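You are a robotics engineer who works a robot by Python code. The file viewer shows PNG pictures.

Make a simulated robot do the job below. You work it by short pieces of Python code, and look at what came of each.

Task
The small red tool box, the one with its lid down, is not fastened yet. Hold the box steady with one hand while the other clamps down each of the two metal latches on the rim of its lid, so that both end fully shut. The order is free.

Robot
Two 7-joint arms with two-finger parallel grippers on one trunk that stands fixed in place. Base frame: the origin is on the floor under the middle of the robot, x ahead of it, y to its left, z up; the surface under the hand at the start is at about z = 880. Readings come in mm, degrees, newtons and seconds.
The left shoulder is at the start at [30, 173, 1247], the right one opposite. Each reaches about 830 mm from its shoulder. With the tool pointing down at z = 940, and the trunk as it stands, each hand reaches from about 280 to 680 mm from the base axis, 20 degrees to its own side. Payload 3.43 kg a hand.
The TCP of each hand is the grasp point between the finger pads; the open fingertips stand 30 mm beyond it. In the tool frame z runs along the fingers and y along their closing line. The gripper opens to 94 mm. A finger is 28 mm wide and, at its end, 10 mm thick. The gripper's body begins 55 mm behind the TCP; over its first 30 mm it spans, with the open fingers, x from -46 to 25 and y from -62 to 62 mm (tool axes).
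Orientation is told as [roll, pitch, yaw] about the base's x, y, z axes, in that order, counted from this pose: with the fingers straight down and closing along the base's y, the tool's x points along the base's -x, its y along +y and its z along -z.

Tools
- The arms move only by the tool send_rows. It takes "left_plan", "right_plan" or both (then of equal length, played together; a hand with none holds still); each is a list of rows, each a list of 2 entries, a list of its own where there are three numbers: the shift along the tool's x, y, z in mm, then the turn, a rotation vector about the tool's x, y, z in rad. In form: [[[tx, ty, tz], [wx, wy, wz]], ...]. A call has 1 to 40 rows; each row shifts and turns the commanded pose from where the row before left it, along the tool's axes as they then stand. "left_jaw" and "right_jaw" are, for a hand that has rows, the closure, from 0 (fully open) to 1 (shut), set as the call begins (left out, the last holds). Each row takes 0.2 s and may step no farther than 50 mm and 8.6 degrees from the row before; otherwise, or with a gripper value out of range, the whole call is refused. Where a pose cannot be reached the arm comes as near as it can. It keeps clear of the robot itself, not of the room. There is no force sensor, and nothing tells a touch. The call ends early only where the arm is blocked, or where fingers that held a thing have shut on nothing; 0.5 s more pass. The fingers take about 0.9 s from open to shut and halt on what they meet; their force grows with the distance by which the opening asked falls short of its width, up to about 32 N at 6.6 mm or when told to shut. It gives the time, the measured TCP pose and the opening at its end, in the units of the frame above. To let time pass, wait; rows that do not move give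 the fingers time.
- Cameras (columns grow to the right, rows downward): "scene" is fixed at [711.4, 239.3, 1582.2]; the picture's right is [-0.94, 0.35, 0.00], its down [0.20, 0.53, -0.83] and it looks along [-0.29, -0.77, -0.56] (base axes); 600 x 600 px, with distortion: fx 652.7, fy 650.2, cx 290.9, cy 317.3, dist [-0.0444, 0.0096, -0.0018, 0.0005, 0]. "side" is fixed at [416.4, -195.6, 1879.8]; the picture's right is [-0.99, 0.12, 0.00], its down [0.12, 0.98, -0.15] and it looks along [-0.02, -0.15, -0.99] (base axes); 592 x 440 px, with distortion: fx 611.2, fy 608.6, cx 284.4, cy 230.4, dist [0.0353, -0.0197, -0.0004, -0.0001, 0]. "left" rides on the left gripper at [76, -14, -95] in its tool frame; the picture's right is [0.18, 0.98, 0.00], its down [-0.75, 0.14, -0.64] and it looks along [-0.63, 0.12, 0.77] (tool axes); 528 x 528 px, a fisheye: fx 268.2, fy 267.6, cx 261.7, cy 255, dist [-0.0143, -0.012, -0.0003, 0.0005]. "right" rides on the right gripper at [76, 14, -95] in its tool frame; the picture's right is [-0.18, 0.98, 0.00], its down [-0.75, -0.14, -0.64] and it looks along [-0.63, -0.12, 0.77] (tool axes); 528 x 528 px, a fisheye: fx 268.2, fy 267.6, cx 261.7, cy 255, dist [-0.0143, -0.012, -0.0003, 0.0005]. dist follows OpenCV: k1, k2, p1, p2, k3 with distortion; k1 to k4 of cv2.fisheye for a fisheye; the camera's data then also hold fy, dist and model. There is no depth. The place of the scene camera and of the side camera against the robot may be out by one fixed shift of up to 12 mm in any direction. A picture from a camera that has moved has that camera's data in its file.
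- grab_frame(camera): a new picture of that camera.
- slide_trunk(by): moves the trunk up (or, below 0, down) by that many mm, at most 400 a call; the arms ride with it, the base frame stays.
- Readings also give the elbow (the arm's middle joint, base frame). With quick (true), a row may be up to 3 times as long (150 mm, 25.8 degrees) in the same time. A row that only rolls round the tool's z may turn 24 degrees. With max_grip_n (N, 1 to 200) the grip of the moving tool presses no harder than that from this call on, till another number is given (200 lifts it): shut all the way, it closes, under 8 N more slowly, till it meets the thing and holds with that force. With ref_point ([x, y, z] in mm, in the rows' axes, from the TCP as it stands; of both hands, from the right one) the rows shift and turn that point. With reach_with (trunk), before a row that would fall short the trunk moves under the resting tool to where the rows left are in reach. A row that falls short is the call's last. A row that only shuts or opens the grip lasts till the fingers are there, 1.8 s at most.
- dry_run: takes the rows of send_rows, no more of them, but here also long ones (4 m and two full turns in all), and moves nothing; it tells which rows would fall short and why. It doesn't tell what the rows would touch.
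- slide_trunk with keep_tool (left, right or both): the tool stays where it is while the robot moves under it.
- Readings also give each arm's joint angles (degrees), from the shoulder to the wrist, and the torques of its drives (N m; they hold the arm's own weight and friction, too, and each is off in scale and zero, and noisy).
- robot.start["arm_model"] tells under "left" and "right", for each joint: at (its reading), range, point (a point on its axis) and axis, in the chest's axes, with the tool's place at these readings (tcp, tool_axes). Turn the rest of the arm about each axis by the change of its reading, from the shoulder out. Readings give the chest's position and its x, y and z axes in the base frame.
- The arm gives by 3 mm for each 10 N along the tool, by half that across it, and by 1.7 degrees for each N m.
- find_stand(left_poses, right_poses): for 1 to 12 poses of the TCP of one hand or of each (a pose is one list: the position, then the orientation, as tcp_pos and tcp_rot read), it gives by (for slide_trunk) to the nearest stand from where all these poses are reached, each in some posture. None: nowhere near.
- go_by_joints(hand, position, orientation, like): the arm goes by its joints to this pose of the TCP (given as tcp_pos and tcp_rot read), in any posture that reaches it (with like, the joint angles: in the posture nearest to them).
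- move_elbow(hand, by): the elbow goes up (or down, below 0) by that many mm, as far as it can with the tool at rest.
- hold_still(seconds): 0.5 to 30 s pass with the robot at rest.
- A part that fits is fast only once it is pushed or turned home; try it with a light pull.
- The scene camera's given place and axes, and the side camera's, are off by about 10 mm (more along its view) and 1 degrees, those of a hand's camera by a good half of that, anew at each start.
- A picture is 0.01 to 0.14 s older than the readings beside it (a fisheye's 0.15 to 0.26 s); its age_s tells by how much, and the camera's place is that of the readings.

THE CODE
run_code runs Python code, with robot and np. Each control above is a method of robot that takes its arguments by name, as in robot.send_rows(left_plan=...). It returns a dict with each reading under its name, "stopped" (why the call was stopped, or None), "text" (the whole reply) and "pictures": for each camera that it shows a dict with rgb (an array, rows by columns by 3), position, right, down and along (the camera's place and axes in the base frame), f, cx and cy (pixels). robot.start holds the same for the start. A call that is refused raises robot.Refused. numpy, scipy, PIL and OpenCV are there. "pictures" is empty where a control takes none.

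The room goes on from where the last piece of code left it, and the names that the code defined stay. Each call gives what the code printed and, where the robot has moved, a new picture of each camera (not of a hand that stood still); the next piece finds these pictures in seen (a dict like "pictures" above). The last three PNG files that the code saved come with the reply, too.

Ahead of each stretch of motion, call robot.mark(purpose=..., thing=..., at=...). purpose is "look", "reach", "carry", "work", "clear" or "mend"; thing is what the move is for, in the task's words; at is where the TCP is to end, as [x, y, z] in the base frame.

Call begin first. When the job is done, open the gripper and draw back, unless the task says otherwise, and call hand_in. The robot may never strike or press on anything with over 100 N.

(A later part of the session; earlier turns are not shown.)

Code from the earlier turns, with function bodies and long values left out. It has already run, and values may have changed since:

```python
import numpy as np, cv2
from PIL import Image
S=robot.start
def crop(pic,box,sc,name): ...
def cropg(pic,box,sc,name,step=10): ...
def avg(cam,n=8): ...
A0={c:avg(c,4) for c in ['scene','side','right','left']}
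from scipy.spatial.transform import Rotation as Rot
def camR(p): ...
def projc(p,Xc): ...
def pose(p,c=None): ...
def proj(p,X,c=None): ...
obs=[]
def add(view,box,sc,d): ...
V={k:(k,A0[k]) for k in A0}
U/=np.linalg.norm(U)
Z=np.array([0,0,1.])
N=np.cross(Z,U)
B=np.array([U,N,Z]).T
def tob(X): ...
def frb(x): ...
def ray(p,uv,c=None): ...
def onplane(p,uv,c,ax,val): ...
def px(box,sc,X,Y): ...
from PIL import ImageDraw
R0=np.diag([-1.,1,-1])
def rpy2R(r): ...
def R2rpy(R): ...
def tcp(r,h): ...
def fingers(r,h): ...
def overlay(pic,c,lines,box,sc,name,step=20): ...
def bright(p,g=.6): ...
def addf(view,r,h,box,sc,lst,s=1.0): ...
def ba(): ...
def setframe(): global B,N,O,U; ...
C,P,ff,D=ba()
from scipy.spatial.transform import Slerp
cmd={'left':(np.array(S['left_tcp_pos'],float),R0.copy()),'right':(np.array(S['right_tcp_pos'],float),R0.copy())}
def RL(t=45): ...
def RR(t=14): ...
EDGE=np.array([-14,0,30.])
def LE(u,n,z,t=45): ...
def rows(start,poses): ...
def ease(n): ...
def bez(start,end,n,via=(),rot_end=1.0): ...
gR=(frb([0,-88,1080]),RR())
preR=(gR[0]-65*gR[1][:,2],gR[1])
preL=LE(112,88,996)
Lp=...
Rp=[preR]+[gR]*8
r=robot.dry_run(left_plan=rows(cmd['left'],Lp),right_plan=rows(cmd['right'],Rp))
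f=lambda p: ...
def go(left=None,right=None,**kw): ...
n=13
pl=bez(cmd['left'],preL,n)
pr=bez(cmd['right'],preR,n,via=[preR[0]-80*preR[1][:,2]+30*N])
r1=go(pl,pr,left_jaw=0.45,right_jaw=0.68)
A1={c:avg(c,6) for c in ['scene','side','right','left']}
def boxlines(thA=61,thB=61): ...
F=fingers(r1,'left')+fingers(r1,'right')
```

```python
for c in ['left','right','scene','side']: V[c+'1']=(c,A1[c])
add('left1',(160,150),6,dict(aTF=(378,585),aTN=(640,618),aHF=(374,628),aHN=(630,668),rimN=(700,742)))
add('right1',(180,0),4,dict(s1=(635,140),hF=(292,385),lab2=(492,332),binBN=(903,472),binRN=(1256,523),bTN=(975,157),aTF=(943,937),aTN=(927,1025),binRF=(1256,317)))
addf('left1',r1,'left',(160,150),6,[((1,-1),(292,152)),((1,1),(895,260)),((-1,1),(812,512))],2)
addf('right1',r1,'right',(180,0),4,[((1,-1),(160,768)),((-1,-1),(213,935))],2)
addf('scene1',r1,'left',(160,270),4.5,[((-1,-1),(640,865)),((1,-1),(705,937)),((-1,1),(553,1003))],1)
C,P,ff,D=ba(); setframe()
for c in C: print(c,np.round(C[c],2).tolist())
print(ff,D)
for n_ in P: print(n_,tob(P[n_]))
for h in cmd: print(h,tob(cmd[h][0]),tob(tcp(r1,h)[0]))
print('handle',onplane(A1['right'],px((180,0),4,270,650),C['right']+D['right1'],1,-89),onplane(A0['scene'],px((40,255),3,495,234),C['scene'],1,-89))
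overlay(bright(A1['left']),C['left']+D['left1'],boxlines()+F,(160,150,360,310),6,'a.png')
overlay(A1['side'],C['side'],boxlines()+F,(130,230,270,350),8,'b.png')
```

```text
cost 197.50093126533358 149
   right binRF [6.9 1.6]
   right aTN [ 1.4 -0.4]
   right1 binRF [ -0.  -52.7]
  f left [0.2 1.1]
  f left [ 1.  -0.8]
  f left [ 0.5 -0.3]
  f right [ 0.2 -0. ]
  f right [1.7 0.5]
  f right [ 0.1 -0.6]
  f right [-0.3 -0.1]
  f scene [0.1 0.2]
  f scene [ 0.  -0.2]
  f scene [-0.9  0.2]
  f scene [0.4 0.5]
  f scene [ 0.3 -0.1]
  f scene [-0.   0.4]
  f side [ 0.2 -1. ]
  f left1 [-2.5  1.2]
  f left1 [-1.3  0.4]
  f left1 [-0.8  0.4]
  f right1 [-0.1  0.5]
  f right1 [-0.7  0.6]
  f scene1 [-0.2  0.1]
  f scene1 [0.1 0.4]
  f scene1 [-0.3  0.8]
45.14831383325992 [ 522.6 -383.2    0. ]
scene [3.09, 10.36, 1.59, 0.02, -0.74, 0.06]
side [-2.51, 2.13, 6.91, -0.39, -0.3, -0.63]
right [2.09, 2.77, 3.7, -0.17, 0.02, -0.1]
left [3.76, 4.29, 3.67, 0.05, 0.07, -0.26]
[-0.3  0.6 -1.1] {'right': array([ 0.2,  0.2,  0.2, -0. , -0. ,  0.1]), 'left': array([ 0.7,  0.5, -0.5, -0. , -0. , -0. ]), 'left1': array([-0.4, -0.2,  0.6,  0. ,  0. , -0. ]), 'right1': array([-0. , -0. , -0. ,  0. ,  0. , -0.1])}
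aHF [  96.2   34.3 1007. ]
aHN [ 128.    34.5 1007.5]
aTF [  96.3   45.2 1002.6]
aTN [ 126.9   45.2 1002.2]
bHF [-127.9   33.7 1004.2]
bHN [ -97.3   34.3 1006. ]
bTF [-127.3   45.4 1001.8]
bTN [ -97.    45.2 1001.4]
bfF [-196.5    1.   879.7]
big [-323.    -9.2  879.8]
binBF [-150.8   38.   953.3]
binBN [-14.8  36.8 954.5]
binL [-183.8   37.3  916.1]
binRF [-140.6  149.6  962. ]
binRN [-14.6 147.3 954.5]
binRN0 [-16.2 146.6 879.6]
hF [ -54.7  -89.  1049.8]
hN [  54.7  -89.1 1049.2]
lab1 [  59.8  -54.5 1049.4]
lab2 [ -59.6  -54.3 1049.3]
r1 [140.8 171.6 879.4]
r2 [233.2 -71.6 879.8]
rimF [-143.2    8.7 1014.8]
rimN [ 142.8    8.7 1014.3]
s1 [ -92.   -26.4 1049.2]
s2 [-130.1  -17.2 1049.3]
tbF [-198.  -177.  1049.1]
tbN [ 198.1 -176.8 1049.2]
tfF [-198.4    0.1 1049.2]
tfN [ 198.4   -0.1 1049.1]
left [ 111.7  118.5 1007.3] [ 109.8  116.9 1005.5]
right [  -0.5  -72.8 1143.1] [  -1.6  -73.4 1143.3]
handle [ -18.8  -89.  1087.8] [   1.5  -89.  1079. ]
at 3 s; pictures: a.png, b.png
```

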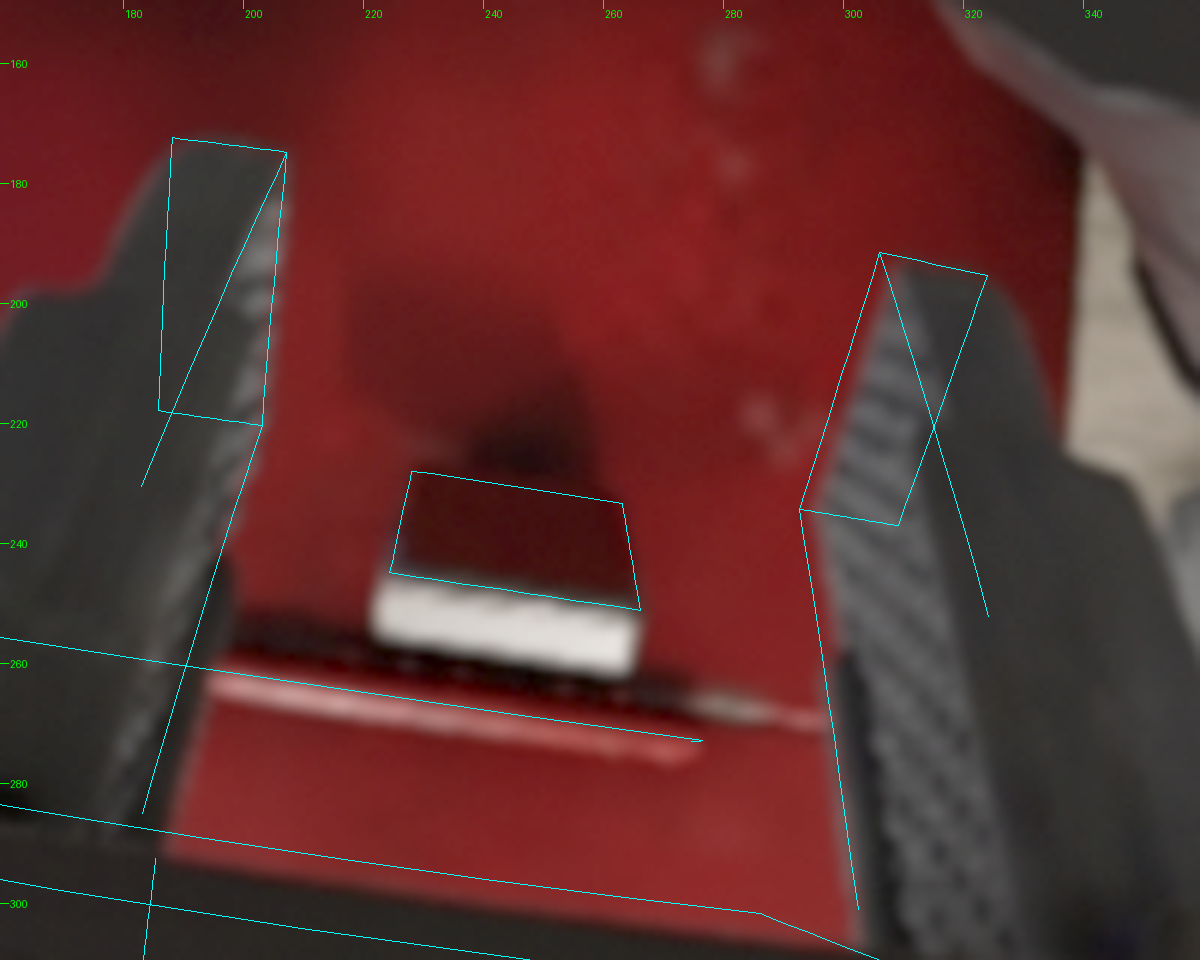

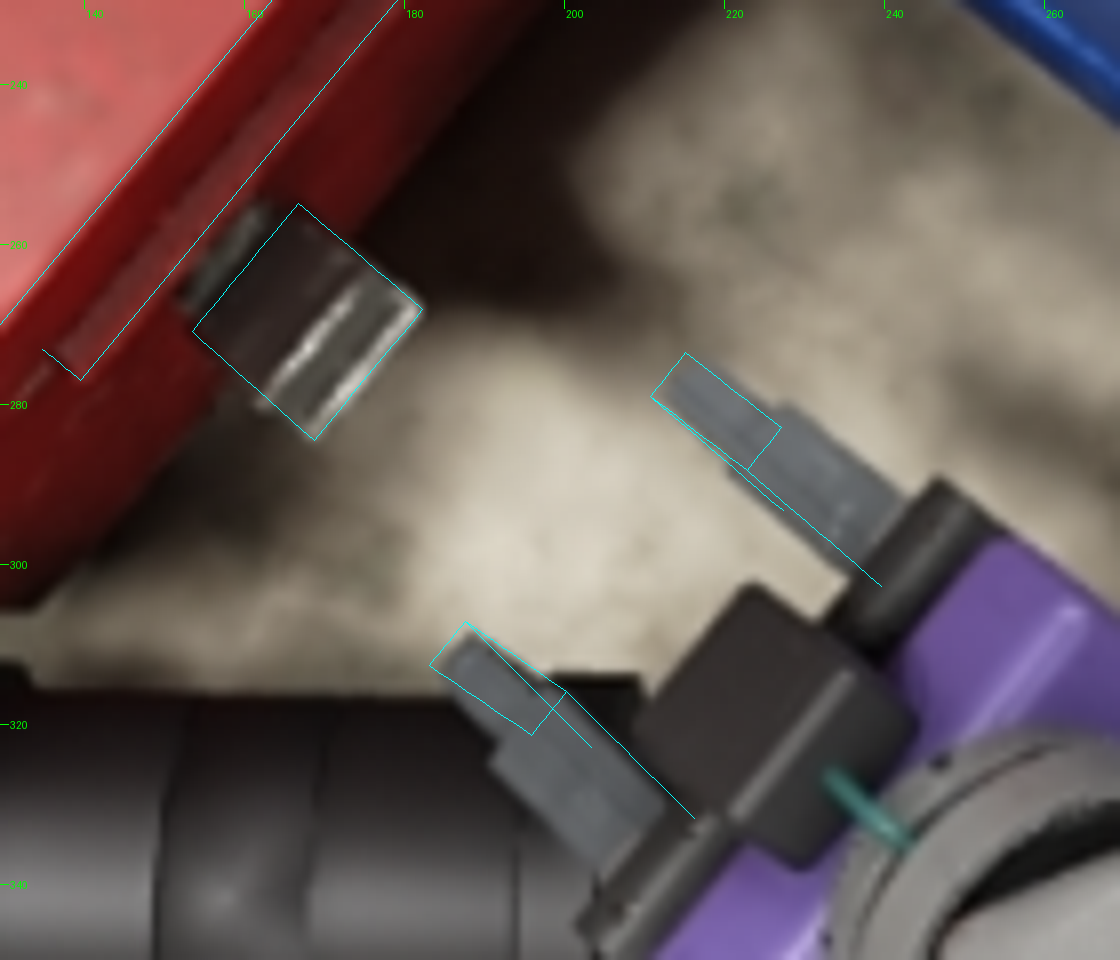

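```python
obs[:]=[o for o in obs if not (o[0]=='right1' and o[1]=='binRF')]
C,P,ff,D=ba(); setframe()
print(ff,D)
for n_ in P: print(n_,tob(P[n_]))
for h in cmd: print(h,tob(cmd[h][0]),tob(tcp(r1,h)[0]))
print('handle',onplane(A1['right'],px((180,0),4,270,650),C['right']+D['right1'],2,1079),onplane(A0['scene'],px((40,255),3,495,234),C['scene'],1,-89),onplane(A0['side'],px((0,0),3,430,432),C['side'],2,1079))
ua=tob(P['aTN'])[0]; ub=tob(P['bTN'])[0]
print(onplane(A0['scene'],px((205,430),14,340,612),C['scene'],0,ua),onplane(A0['scene'],px((280,320),14,370,665),C['scene'],0,ub))
print('root left',onplane(A1['left'],px((160,150),6,520,480),C['left']+D['left1'],1,12))
```

```text
cost 31.271994242950843 147
   right aTN [ 1.4 -0.2]
  f left [0.2 1.1]
  f left [ 1.  -0.7]
  f left [ 0.5 -0.3]
  f right [ 0.6 -0.1]
  f right [2.  0.4]
  f right [-0.2 -0.4]
  f right [-0.5 -0. ]
  f scene [0.1 0.2]
  f scene [ 0.1 -0.3]
  f scene [-0.9  0.1]
  f scene [0.3 0.4]
  f scene [ 0.3 -0.2]
  f scene [0.1 0.5]
  f side [ 0.2 -1.1]
  f left1 [-2.5  1.2]
  f left1 [-1.2  0.4]
  f left1 [-0.7  0.3]
  f right1 [-0.2  0.5]
  f right1 [-0.7  0.6]
  f scene1 [-0.2  0.2]
  f scene1 [0.1 0.5]
  f scene1 [-0.3  0.9]
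45.17969440854058 [ 522.6 -383.3    0. ]
[-0.3  0.7 -0.9] {'right': array([ 0.1,  0.3, -0.1, -0. ,  0. ,  0. ]), 'left': array([ 0.7,  0.5, -0.4, -0. , -0. , -0. ]), 'left1': array([-0.4, -0.2,  0.6,  0. ,  0. , -0. ]), 'right1': array([ 0.1, -0.1,  0.2,  0. , -0. , -0. ])}
aHF [  96.3   34.2 1006.9]
aHN [ 128.1   34.5 1007.4]
aTF [  96.4   45.1 1002.5]
aTN [ 127.1   45.  1002.2]
bHF [-127.8   33.6 1004.1]
bHN [ -97.2   34.2 1005.9]
bTF [-127.4   45.3 1001.5]
bTN [ -96.8   45.4 1001.5]
bfF [-196.8    1.   879.5]
big [-323.2   -9.3  879.6]
binBF [-151.    37.9  952.9]
binBN [-14.5  36.8 954.5]
binL [-184.2   37.   914.8]
binRF [-150.4  145.6  953.5]
binRN [-14.3 147.3 954.6]
binRN0 [-16.1 146.4 879.5]
hF [ -54.7  -88.9 1049.8]
hN [  54.8  -89.1 1049.3]
lab1 [  59.9  -54.5 1049.4]
lab2 [ -59.5  -54.1 1049.3]
r1 [140.9 171.4 879.3]
r2 [233.1 -71.9 879.7]
rimF [-143.2    8.7 1014.7]
rimN [ 142.9    8.7 1014.3]
s1 [ -91.8  -26.2 1049.2]
s2 [-130.1  -17.1 1049.2]
tbF [-198.1 -177.  1049.1]
tbN [ 198.2 -176.9 1049.2]
tfF [-198.5    0.1 1049.1]
tfN [ 198.5   -0.1 1049.1]
left [ 111.9  118.6 1007.3] [ 110.   116.9 1005.5]
right [  -0.4  -72.7 1143.1] [  -1.5  -73.3 1143.3]
handle [ -15.5  -92.3 1079. ] [   1.6  -89.  1079. ] [  -2.1  -89.2 1079. ]
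[127.1  11.6 983.8] [-96.8  12.1 983.5]
root left [112.3  12.  981.6]
at 3 s; pictures: none, as the robot has not moved
```

```python
for h in cmd: cmd[h]=(cmd[h][0]+0.7*(tcp(r1,h)[0]-cmd[h][0]),cmd[h][1])
Rr=RR(); bar=frb([0,-89.7,1080.5])
def onbar(z): return (bar+Rr[:,2]*(z-bar[2])/Rr[2,2],Rr)
robot.mark(purpose='reach',thing='handle of the small red tool box, to hold the box steady',at=onbar(1079)[0].tolist())
r2=go(bez(cmd['left'],LE(112,58,987),6),bez(cmd['right'],onbar(1085),6),left_jaw=1.0)
r3=go(right=[onbar(z) for z in (1084.5,1083.5,1082,1080.5,1079)],right_jaw=1.0)
```

```text
None
clock: 4.7
left_tcp_pos: [539.4, -240.7, 998.1]
left_tcp_rot: [0.0, -44.9, -45.0]
left_gripper_width: 0.0
left_joint angles: [-45.1, 77.0, -19.2, 79.4, -42.4, -10.3, 39.3]
left_joint torques: [-6.75, -15.27, 0.72, -6.67, 0.14, -0.51, 0.07]
left_elbow: [264.1, -19.7, 1360.3]
right_tcp_pos: [587.1, -445.7, 1086.7]
right_tcp_rot: [-14.2, 0.0, 44.9]
right_gripper_width: 29.6
right_joint angles: [24.3, 49.8, 5.1, 59.4, -34.6, 53.8, -51.8]
right_joint torques: [-4.36, -16.62, 2.92, -3.58, -0.12, -0.21, 0.08]
right_elbow: [278.7, -337.3, 1377.7]
left joints allow a turn about the tool's z of: [150.0, -320.0]
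right joints allow a turn about the tool's z of: [260.0, -130.0]
trunk travel left (down, up): [-363.0, 47.0]
chest position: [-0.9, -0.1, 1244.8]
chest axes: [[1.0, 0.0, 0.0001], [0.0, 1.0, -0.0001], [-0.0001, 0.0001, 1.0]]
left box [113.   88.6 998.1] err [ 1.  -0.5 -0.2] rot err [ 0.1 -0.  -0.2]
right box [   1.2  -89.7 1086.7] err [ 1.2 -1.1  1.7] rot err [-0.2  0.  -0.3]
None
clock: 6.5
left_tcp_pos: [538.6, -239.4, 1000.1]
left_tcp_rot: [0.2, -45.0, -45.0]
left_gripper_width: 0.0
left_joint angles: [-45.1, 77.0, -19.3, 79.5, -42.3, -10.5, 39.3]
left_joint torques: [-7.06, -15.52, 0.53, -6.58, 0.17, -0.52, 0.09]
left_elbow: [264.1, -19.7, 1360.3]
right_tcp_pos: [586.4, -443.4, 1088.0]
right_tcp_rot: [-14.5, 0.0, 44.9]
right_gripper_width: 9.6
right_joint angles: [24.3, 49.8, 5.1, 59.5, -34.5, 53.8, -51.8]
right_joint torques: [-2.61, -9.29, 1.16, -1.41, -0.15, -0.41, -0.14]
right_elbow: [277.4, -337.2, 1378.8]
right joints allow a turn about the tool's z of: [260.0, -130.0]
trunk travel left (down, up): [-363.0, 47.0]
chest position: [-0.5, 0.7, 1247.4]
chest axes: [[1.0, 0.0, 0.0014], [0.0, 1.0, -0.0011], [-0.0014, 0.0011, 1.0]]
left box [ 113.4   90.1 1000.1] err [1.4 1.  1.8] rot err [-0.  -0.1 -0. ]
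right box [   2.4  -87.6 1088. ] err [2.4 2.5 9. ] rot err [-0.5  0.  -0.3]
at 6 s; pictures: scene, right, left, side
```

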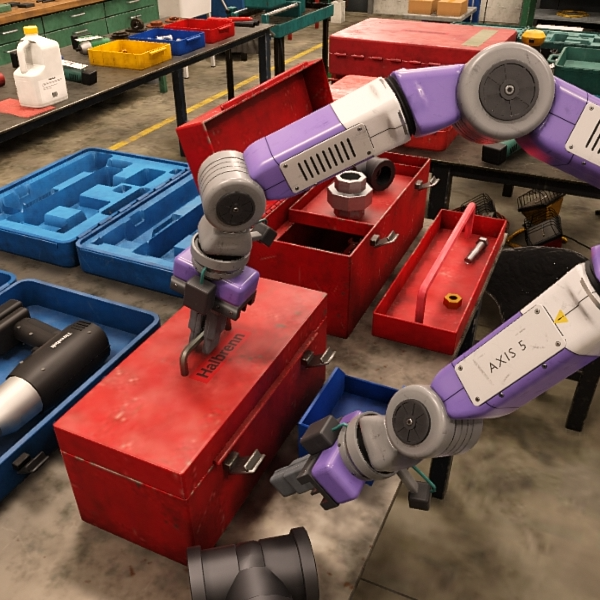

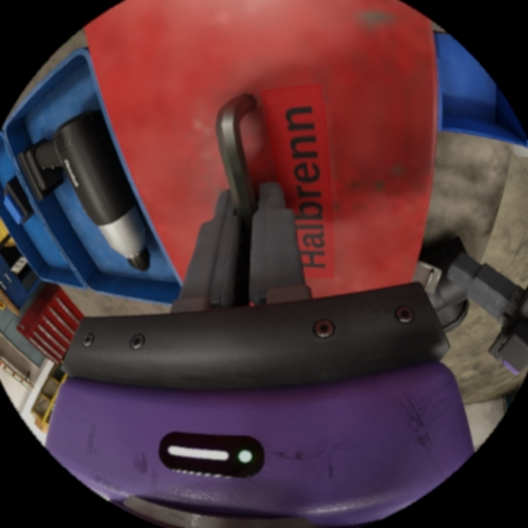

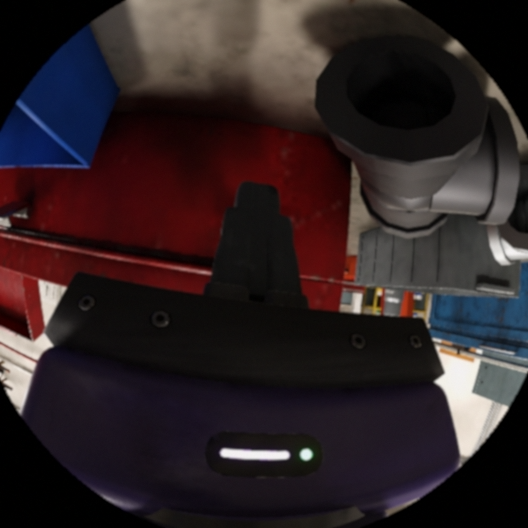

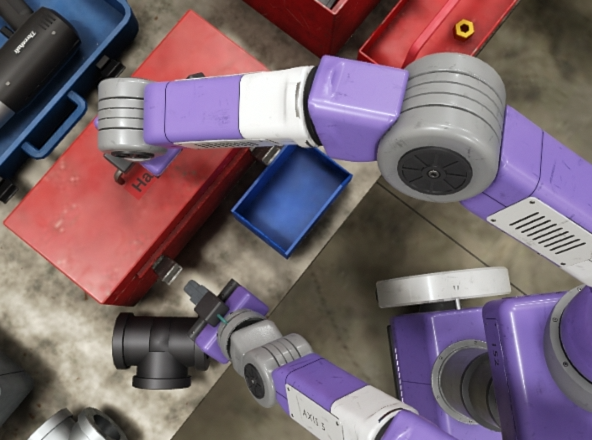

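```python
H=np.array([11.7,983.3])
def arc(u,r=30.5,nend=7.5):
    pts=[(51,987),(44,988.5)]+[tuple(H+r*np.array([np.sin(a),np.cos(a)])) for a in np.radians([70,59,48,37,26,16,7])]
    pts+=[(12,H[1]+r),(9.3,H[1]+r),(nend,H[1]+r)]
    return [LE(u,*p) for p in pts]
pa=arc(111)
robot.mark(purpose='work',thing='first metal latch of the small red tool box',at=pa[-1][0].tolist())
r4=go(pa)
def edge(r): p,R=tcp(r,'left'); return tob(p+R@EDGE)
print('edge',edge(r4))
A4={c:avg(c,3) for c in ['scene','side']}
cropg(bright(A4['scene'],.8),(190,420,280,500),12,'a.png')
overlay(bright(A4['scene'],.8),C['scene'],boxlines(0,61)+fingers(r4,'left'),(190,420,280,500),12,'b.png')
cropg(bright(A4['side'],.8),(120,230,210,310),12,'c.png')
```

```text
None
clock: 9.0
left_tcp_pos: [569.0, -271.9, 1027.7]
left_tcp_rot: [0.1, -44.5, -45.0]
left_gripper_width: 0.0
left_joint angles: [-34.1, 78.8, 0.3, 63.9, -50.7, 7.6, 32.3]
left_joint torques: [-8.47, -17.53, 3.17, -12.35, -0.07, -1.86, 0.04]
left_elbow: [295.1, 10.7, 1337.1]
right_tcp_pos: [586.6, -444.1, 1088.2]
right_tcp_rot: [-14.5, -0.3, 44.8]
right_gripper_width: 9.6
right_joint angles: [24.3, 49.9, 5.1, 59.3, -34.5, 53.6, -51.8]
right_joint torques: [-3.14, -10.08, 1.15, -0.37, 0.07, 0.73, -0.16]
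right_elbow: [275.8, -337.2, 1380.3]
left joints allow a turn about the tool's z of: [220.0, -240.0]
trunk travel left (down, up): [-363.0, 47.0]
chest position: [-2.6, 2.7, 1246.2]
chest axes: [[1.0, 0.0, 0.0019], [0.0, 1.0, -0.0016], [-0.0019, 0.0016, 1.0]]
left box [ 111.8   45.6 1027.7] err [0.8 7.  2.6] rot err [ 0.5 -0.1 -0.1]
right box [   2.   -88.2 1088.2] err [2.  1.8 9.2] rot err [-0.5 -0.3 -0.4]
edge [ 111.7   14.6 1016.1]
scene 0.5394990549463393
side 0.5375054189133281
at 9 s; pictures: scene, left, side, a.png, b.png, c.png
```

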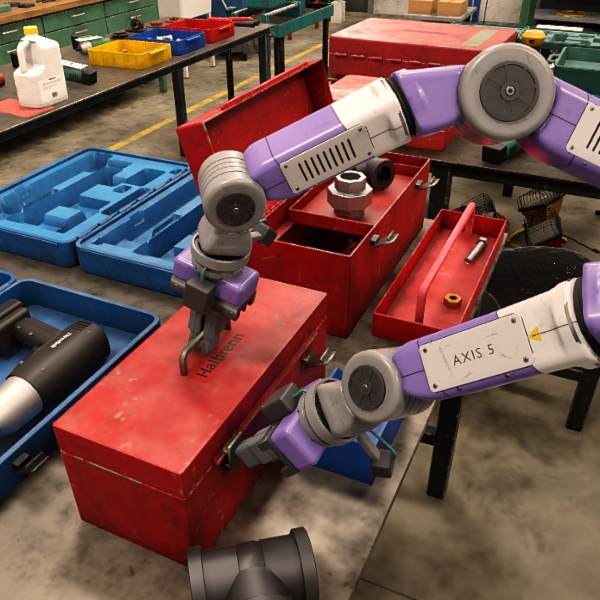

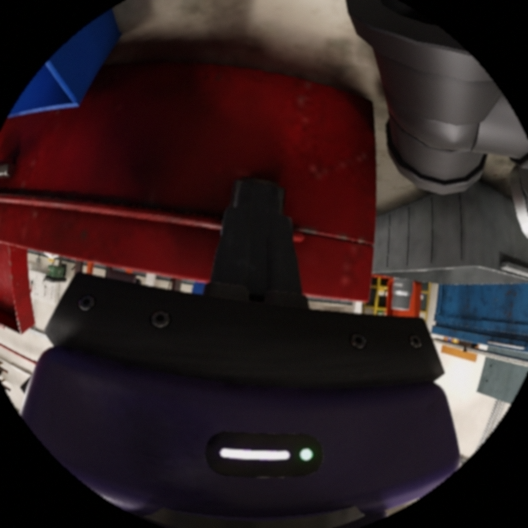

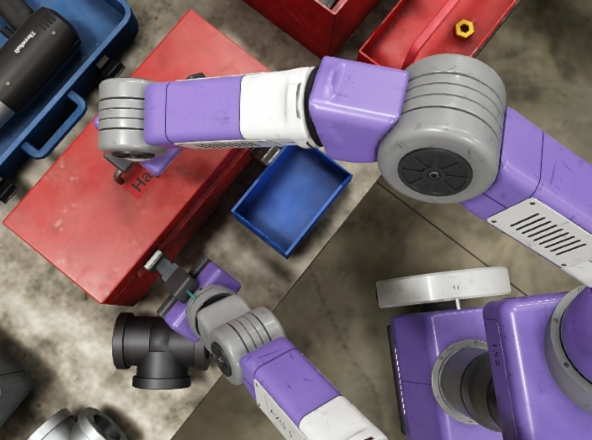

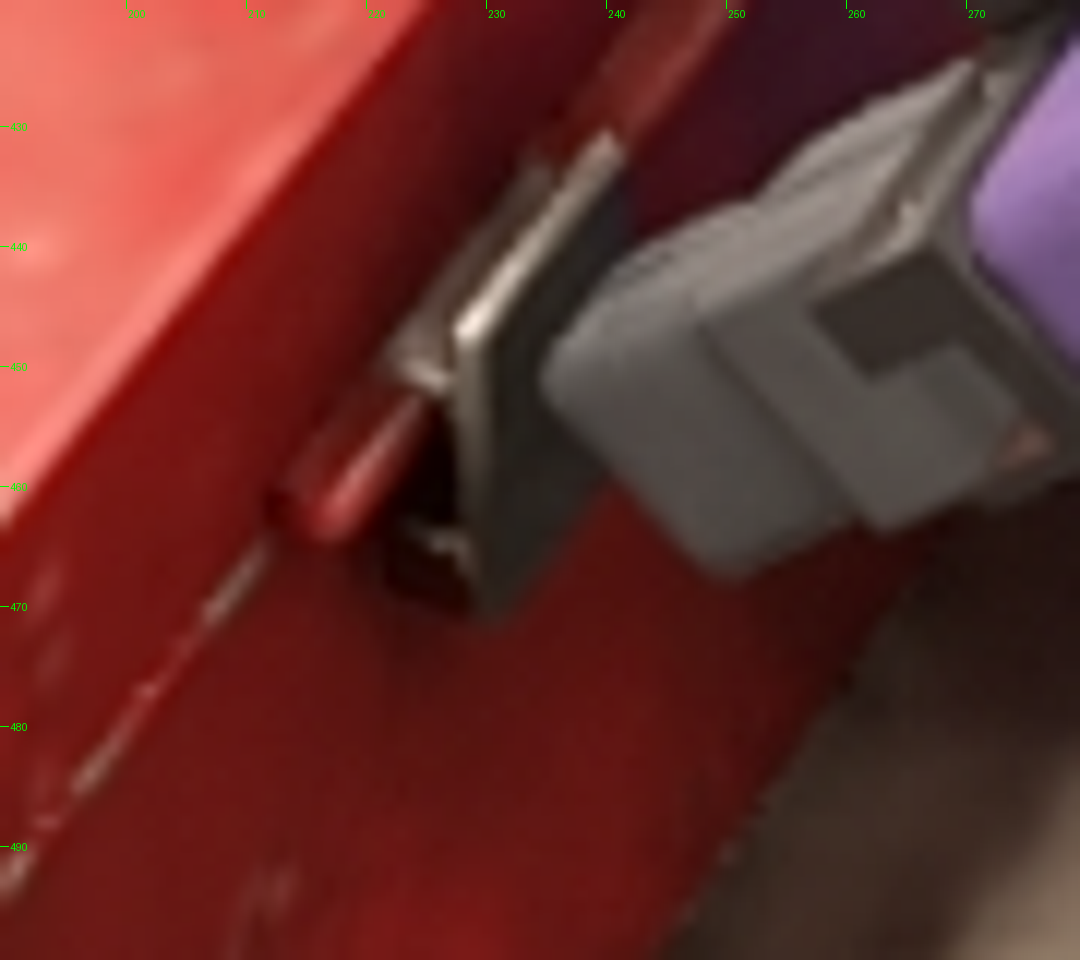

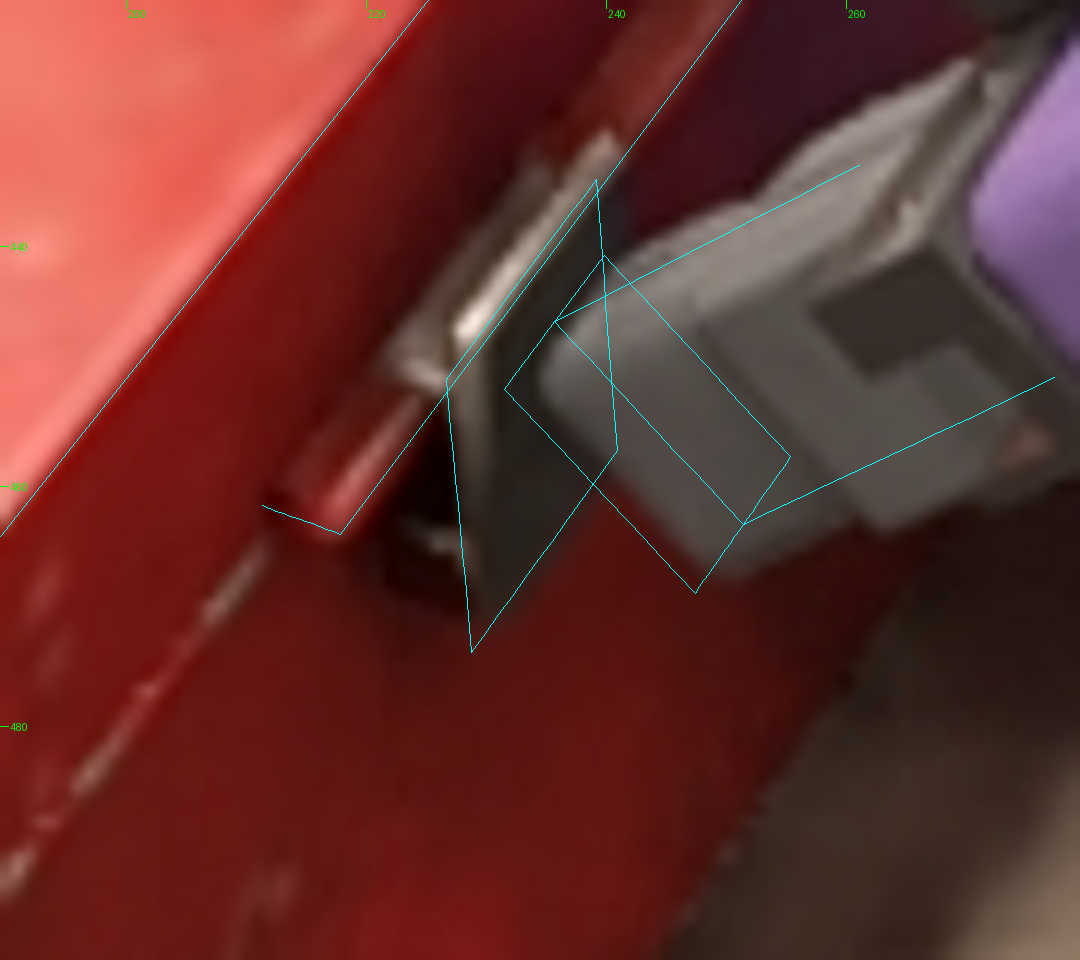

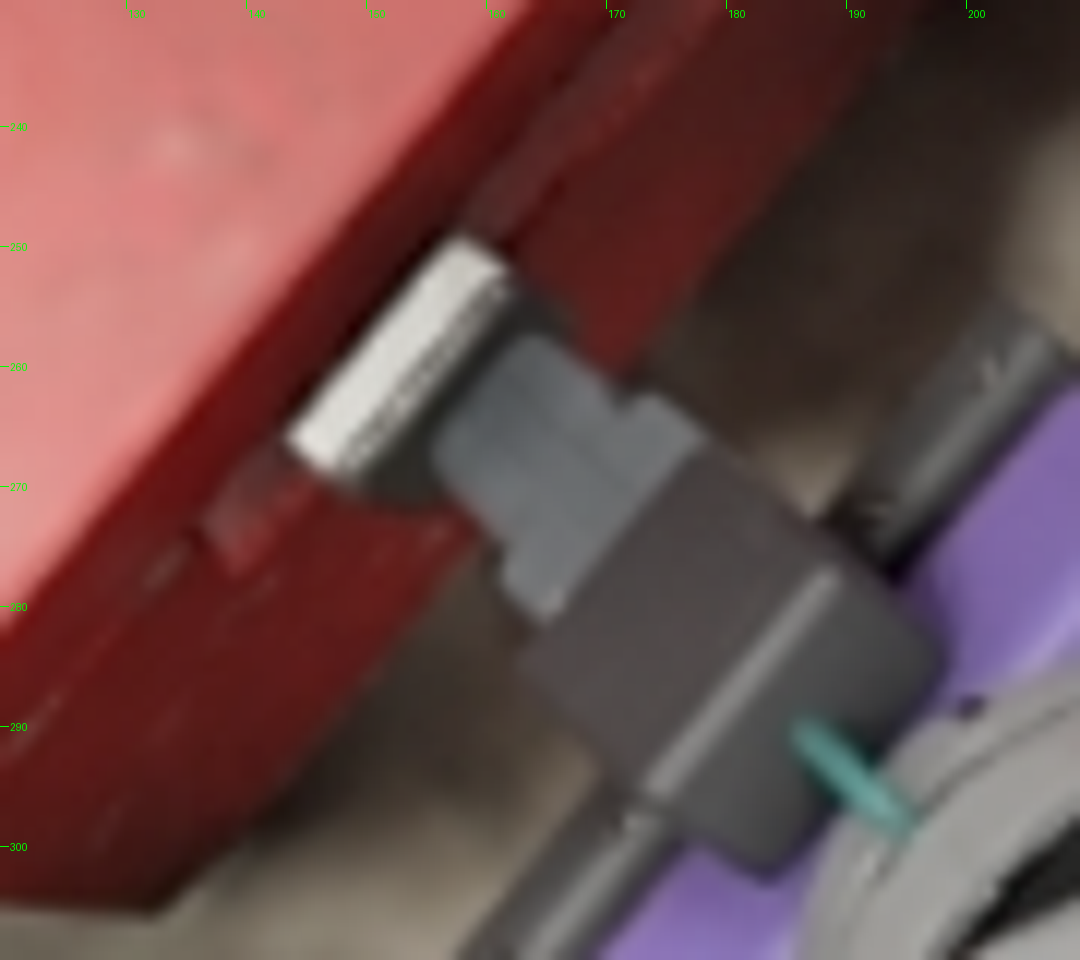

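```python
A4={c:avg(c,10) for c in ['scene','side']}
for nm,xy in dict(tip=(467,332),hook=(390,358),hookbase=(445,382),root=(490,620),mid=(475,450)).items(): print(nm,onplane(A4['scene'],px((190,420),12,*xy),C['scene'],0,127))
for nm,xy in dict(tip=(610,138),hook=(530,150)).items(): print(nm,onplane(A4['scene'],px((190,420),12,*xy),C['scene'],0,97))
for nm,xy in dict(tip=(345,475),tipF=(510,278)).items(): print(nm,onplane(A4['side'],px((120,230),12,*xy),C['side'],2,1024))
for nm,xy in dict(hookN=(288,440),hookF=(460,235)).items(): print(nm,onplane(A4['side'],px((120,230),12,*xy),C['side'],2,1017))
print('rim',onplane(A4['side'],px((120,230),12,232,570),C['side'],2,1014),onplane(A4['side'],px((120,230),12,200,525),C['side'],2,1014))
a=cropg(bright(A4['scene'],.5),(208,425,258,480),18,None); b=cropg(bright(A1['scene'],.5),(208,425,268,480),18,None)
im=Image.new('RGB',(a.width+b.width,a.height)); im.paste(a,(0,0)); im.paste(b,(a.width,0)); im.save('a.png')
L=[frb([[127,n_,980],[127,n_,1027]]) for n_ in (11.5,14.5)]+[frb([[127,-1,980],[127,-1,1017],[97,-1,1017]])]
overlay(bright(A4['scene'],.5),C['scene'],L,(208,425,258,480),18,'b.png')
```

```text
scene 0.7086250733123616
side 0.7053853814198783
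tip [ 127.    14.4 1028.7]
hook [ 127.     5.3 1021.3]
hookbase [ 127.    11.3 1020.6]
root [127.   14.  988.4]
mid [ 127.    14.  1012.4]
tip [  97.    13.4 1027.6]
hook [  97.     4.  1022.1]
tip [ 126.6   13.1 1024. ]
tipF [  97.1   13.2 1024. ]
hookN [ 128.1    3.7 1017. ]
hookF [  97.2    3.8 1017. ]
rim [ 144.     7.8 1014. ] [ 142.3    1.4 1014. ]
at 9 s; pictures: a.png, b.png
```

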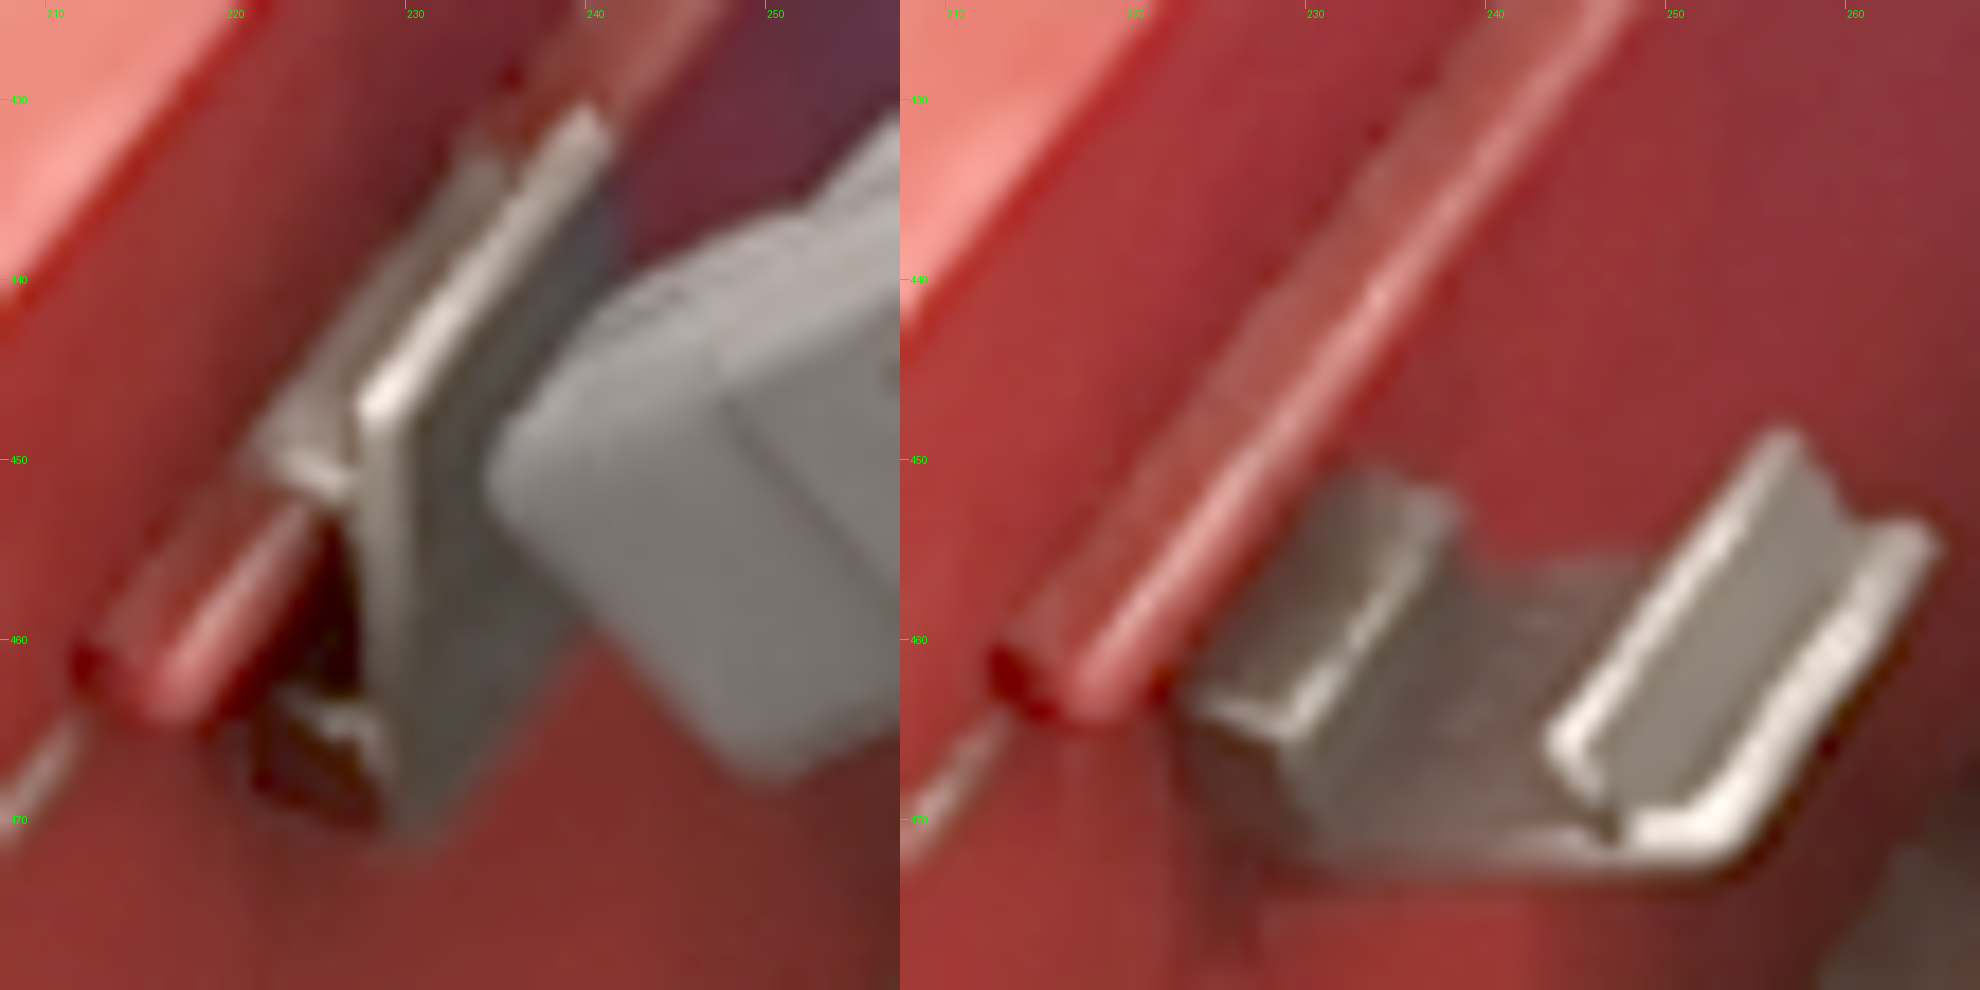

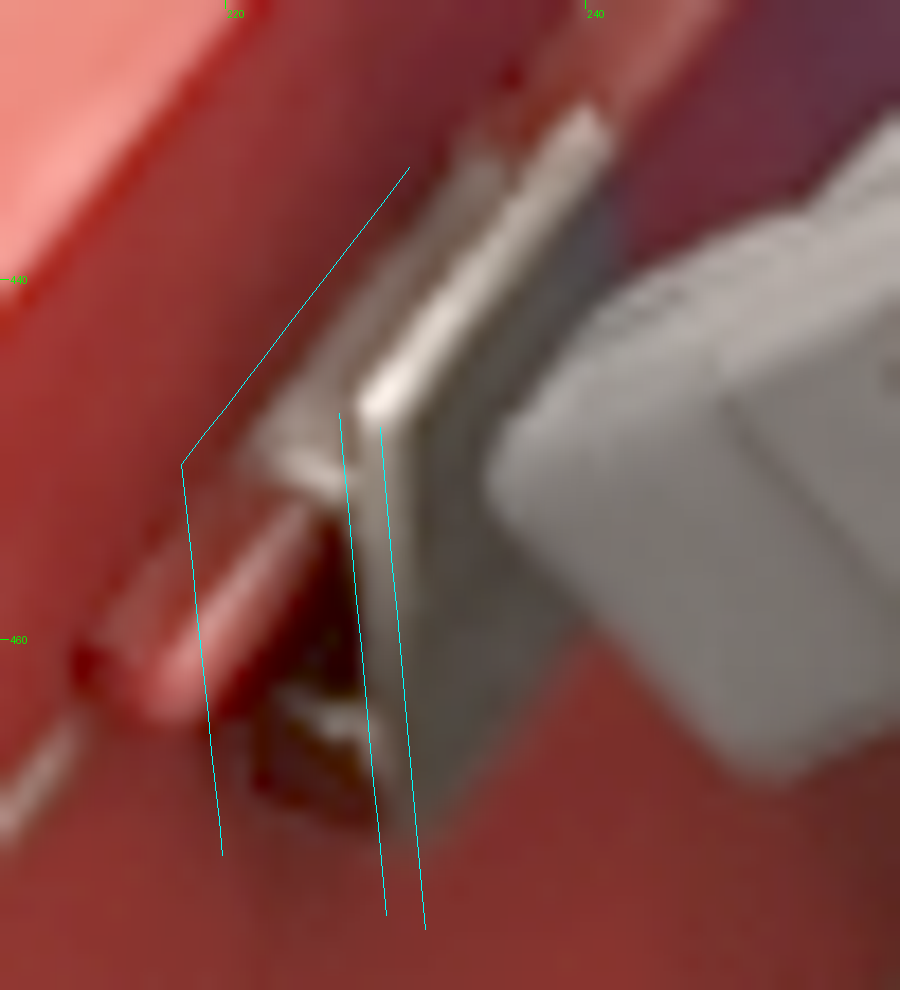

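```python
def jac(r,h,pt=np.zeros(3)):
    m=S['arm_model'][h]; dq=np.radians(np.array(r[h+'_joint angles'])-m['at'])
    R=np.eye(3); t=np.zeros(3); ax=[]; ps=[]
    for a,p,q in zip(m['axis'],m['point'],dq):
        a=R@np.array(a); p=R@np.array(p)+t; ax.append(a); ps.append(p)
        Q=Rot.from_rotvec(a*q).as_matrix(); R=Q@R; t=Q@(t-p)+p
    e=R@(np.array(m['tcp'])+np.array(m['tool_axes']).T@pt)+t
    return np.array([np.cross(a,e-p) for a,p in zip(ax,ps)])/1000,e+r['chest position']
def force(r,r0,h,pt):
    J,e=jac(r,h,pt); dt=np.array(r[h+'_joint torques'])-r0[h+'_joint torques']
    f=np.linalg.lstsq(J,dt,rcond=None)[0]; return f@B,dt-J@f
print(force(r4,r3,'left',EDGE)); print(force(r3,r2,'right',np.zeros(3)),force(r4,r2,'right',np.zeros(3)))
from scipy.ndimage import map_coordinates
def section(pic,u,name=None,sc=14,g=.5):
    ns=np.arange(-8,30,1/sc); zs=np.arange(1040,972,-1/sc); NN,ZZ=np.meshgrid(ns,zs)
    uv=proj(pic,frb(np.c_[np.full(NN.size,u),NN.ravel(),ZZ.ravel()]),C['scene'])
    im=np.stack([map_coordinates(pic['rgb'][...,k].astype(float),[uv[:,1],uv[:,0]],order=3).reshape(NN.shape) for k in range(3)],-1)
    raw=im.copy()
    im=Image.fromarray((255*(np.clip(im,0,255)/255)**g).astype(np.uint8)); d=ImageDraw.Draw(im)
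    for n_ in (0,10,15):
        for y in range(0,im.height,30): d.line([((n_+8)*sc,y),((n_+8)*sc,y+6)],fill=(0,255,255))
    for z in range(980,1040,10): d.text((0,(1040-z)*sc-5),str(z),fill=(0,255,0))
    if name: im.save(name)
    return im,raw,ns,zs
_=section(A4['scene'],127,'a.png')
```

```text
(array([ -0.1, -21.8,  -3.2]), array([ 0.6,  0.1,  1.2, -0.4, -0. ,  1.1, -0. ]))
(array([  2. ,  -5.5, -13.6]), array([-0.5,  0.2, -0.6, -0.3, -0.1,  0.4, -0.2])) (array([ -0.1,   1. , -10.4]), array([-0.7,  0.2, -0.8, -0.3, -0.2,  0.3, -0.2]))
at 9 s; pictures: a.png
```

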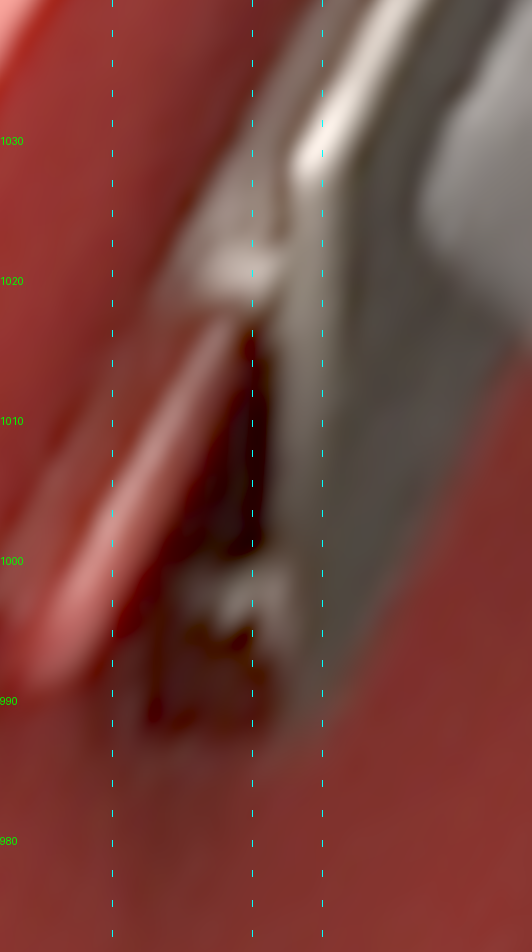

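```python
pp=[LE(111,n_,1014.5) for n_ in (5.8,4.1,2.5)]
robot.mark(purpose='work',thing='first metal latch of the small red tool box',at=pp[-1][0].tolist())
r5=go(pp)
print('edge',edge(r5)); print(force(r5,r3,'left',EDGE),force(r5,r2,'right',np.zeros(3)))
A5={c:avg(c,6) for c in ['scene','side']}
def hcat(ims,name):
    im=Image.new('RGB',(sum(i.width for i in ims),max(i.height for i in ims))); x=0
    for i in ims: im.paste(i,(x,0)); x+=i.width
    im.save(name)
hcat([section(A4['scene'],127)[0],section(A5['scene'],127)[0]],'a.png')
hcat([cropg(bright(a['side'],.7),(125,235,180,290),14,None) for a in (A4,A5)],'b.png')
```

```text
None
clock: 9.9
left_tcp_pos: [572.1, -274.1, 1025.5]
left_tcp_rot: [0.1, -44.0, -45.0]
left_gripper_width: 0.0
left_joint angles: [-33.1, 79.9, 2.3, 61.8, -50.8, 9.6, 30.7]
left_joint torques: [-10.32, -18.92, 4.3, -15.47, -0.1, -2.85, 0.06]
left_elbow: [301.7, 13.9, 1328.3]
right_tcp_pos: [588.6, -447.0, 1086.9]
right_tcp_rot: [-14.9, -0.2, 44.4]
right_gripper_width: 9.6
right_joint angles: [24.4, 50.1, 5.0, 58.8, -34.5, 53.5, -51.5]
right_joint torques: [-3.74, -8.8, 2.13, 0.82, 0.56, 2.44, -0.38]
right_elbow: [280.2, -336.2, 1374.6]
left joints allow a turn about the tool's z of: [220.0, -240.0]
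trunk travel left (down, up): [-363.0, 47.0]
chest position: [-2.1, 2.5, 1246.2]
chest axes: [[1.0, 0.0, 0.0014], [0.0, 1.0, -0.0014], [-0.0014, 0.0014, 1.0]]
left box [ 112.4   41.9 1025.5] err [ 1.4  8.3 -0.3] rot err [ 1.  -0.1 -0.1]
right box [   1.4  -91.7 1086.9] err [ 1.4 -1.6  7.9] rot err [-0.9 -0.2 -0.8]
edge [ 112.3   11.  1013.6]
(array([ -0.8, -33.5,  -4.3]), array([ 0.4,  0.2,  1.1, -0.7,  0.1,  1.7, -0. ])) (array([ -0.5,   7.2, -10. ]), array([-0.5,  0.5, -0.5, -0.9, -0.2,  1. , -0.5]))
scene 0.6657823940742823
side 0.6622633096032122
at 10 s; pictures: scene, left, side, a.png, b.png
```

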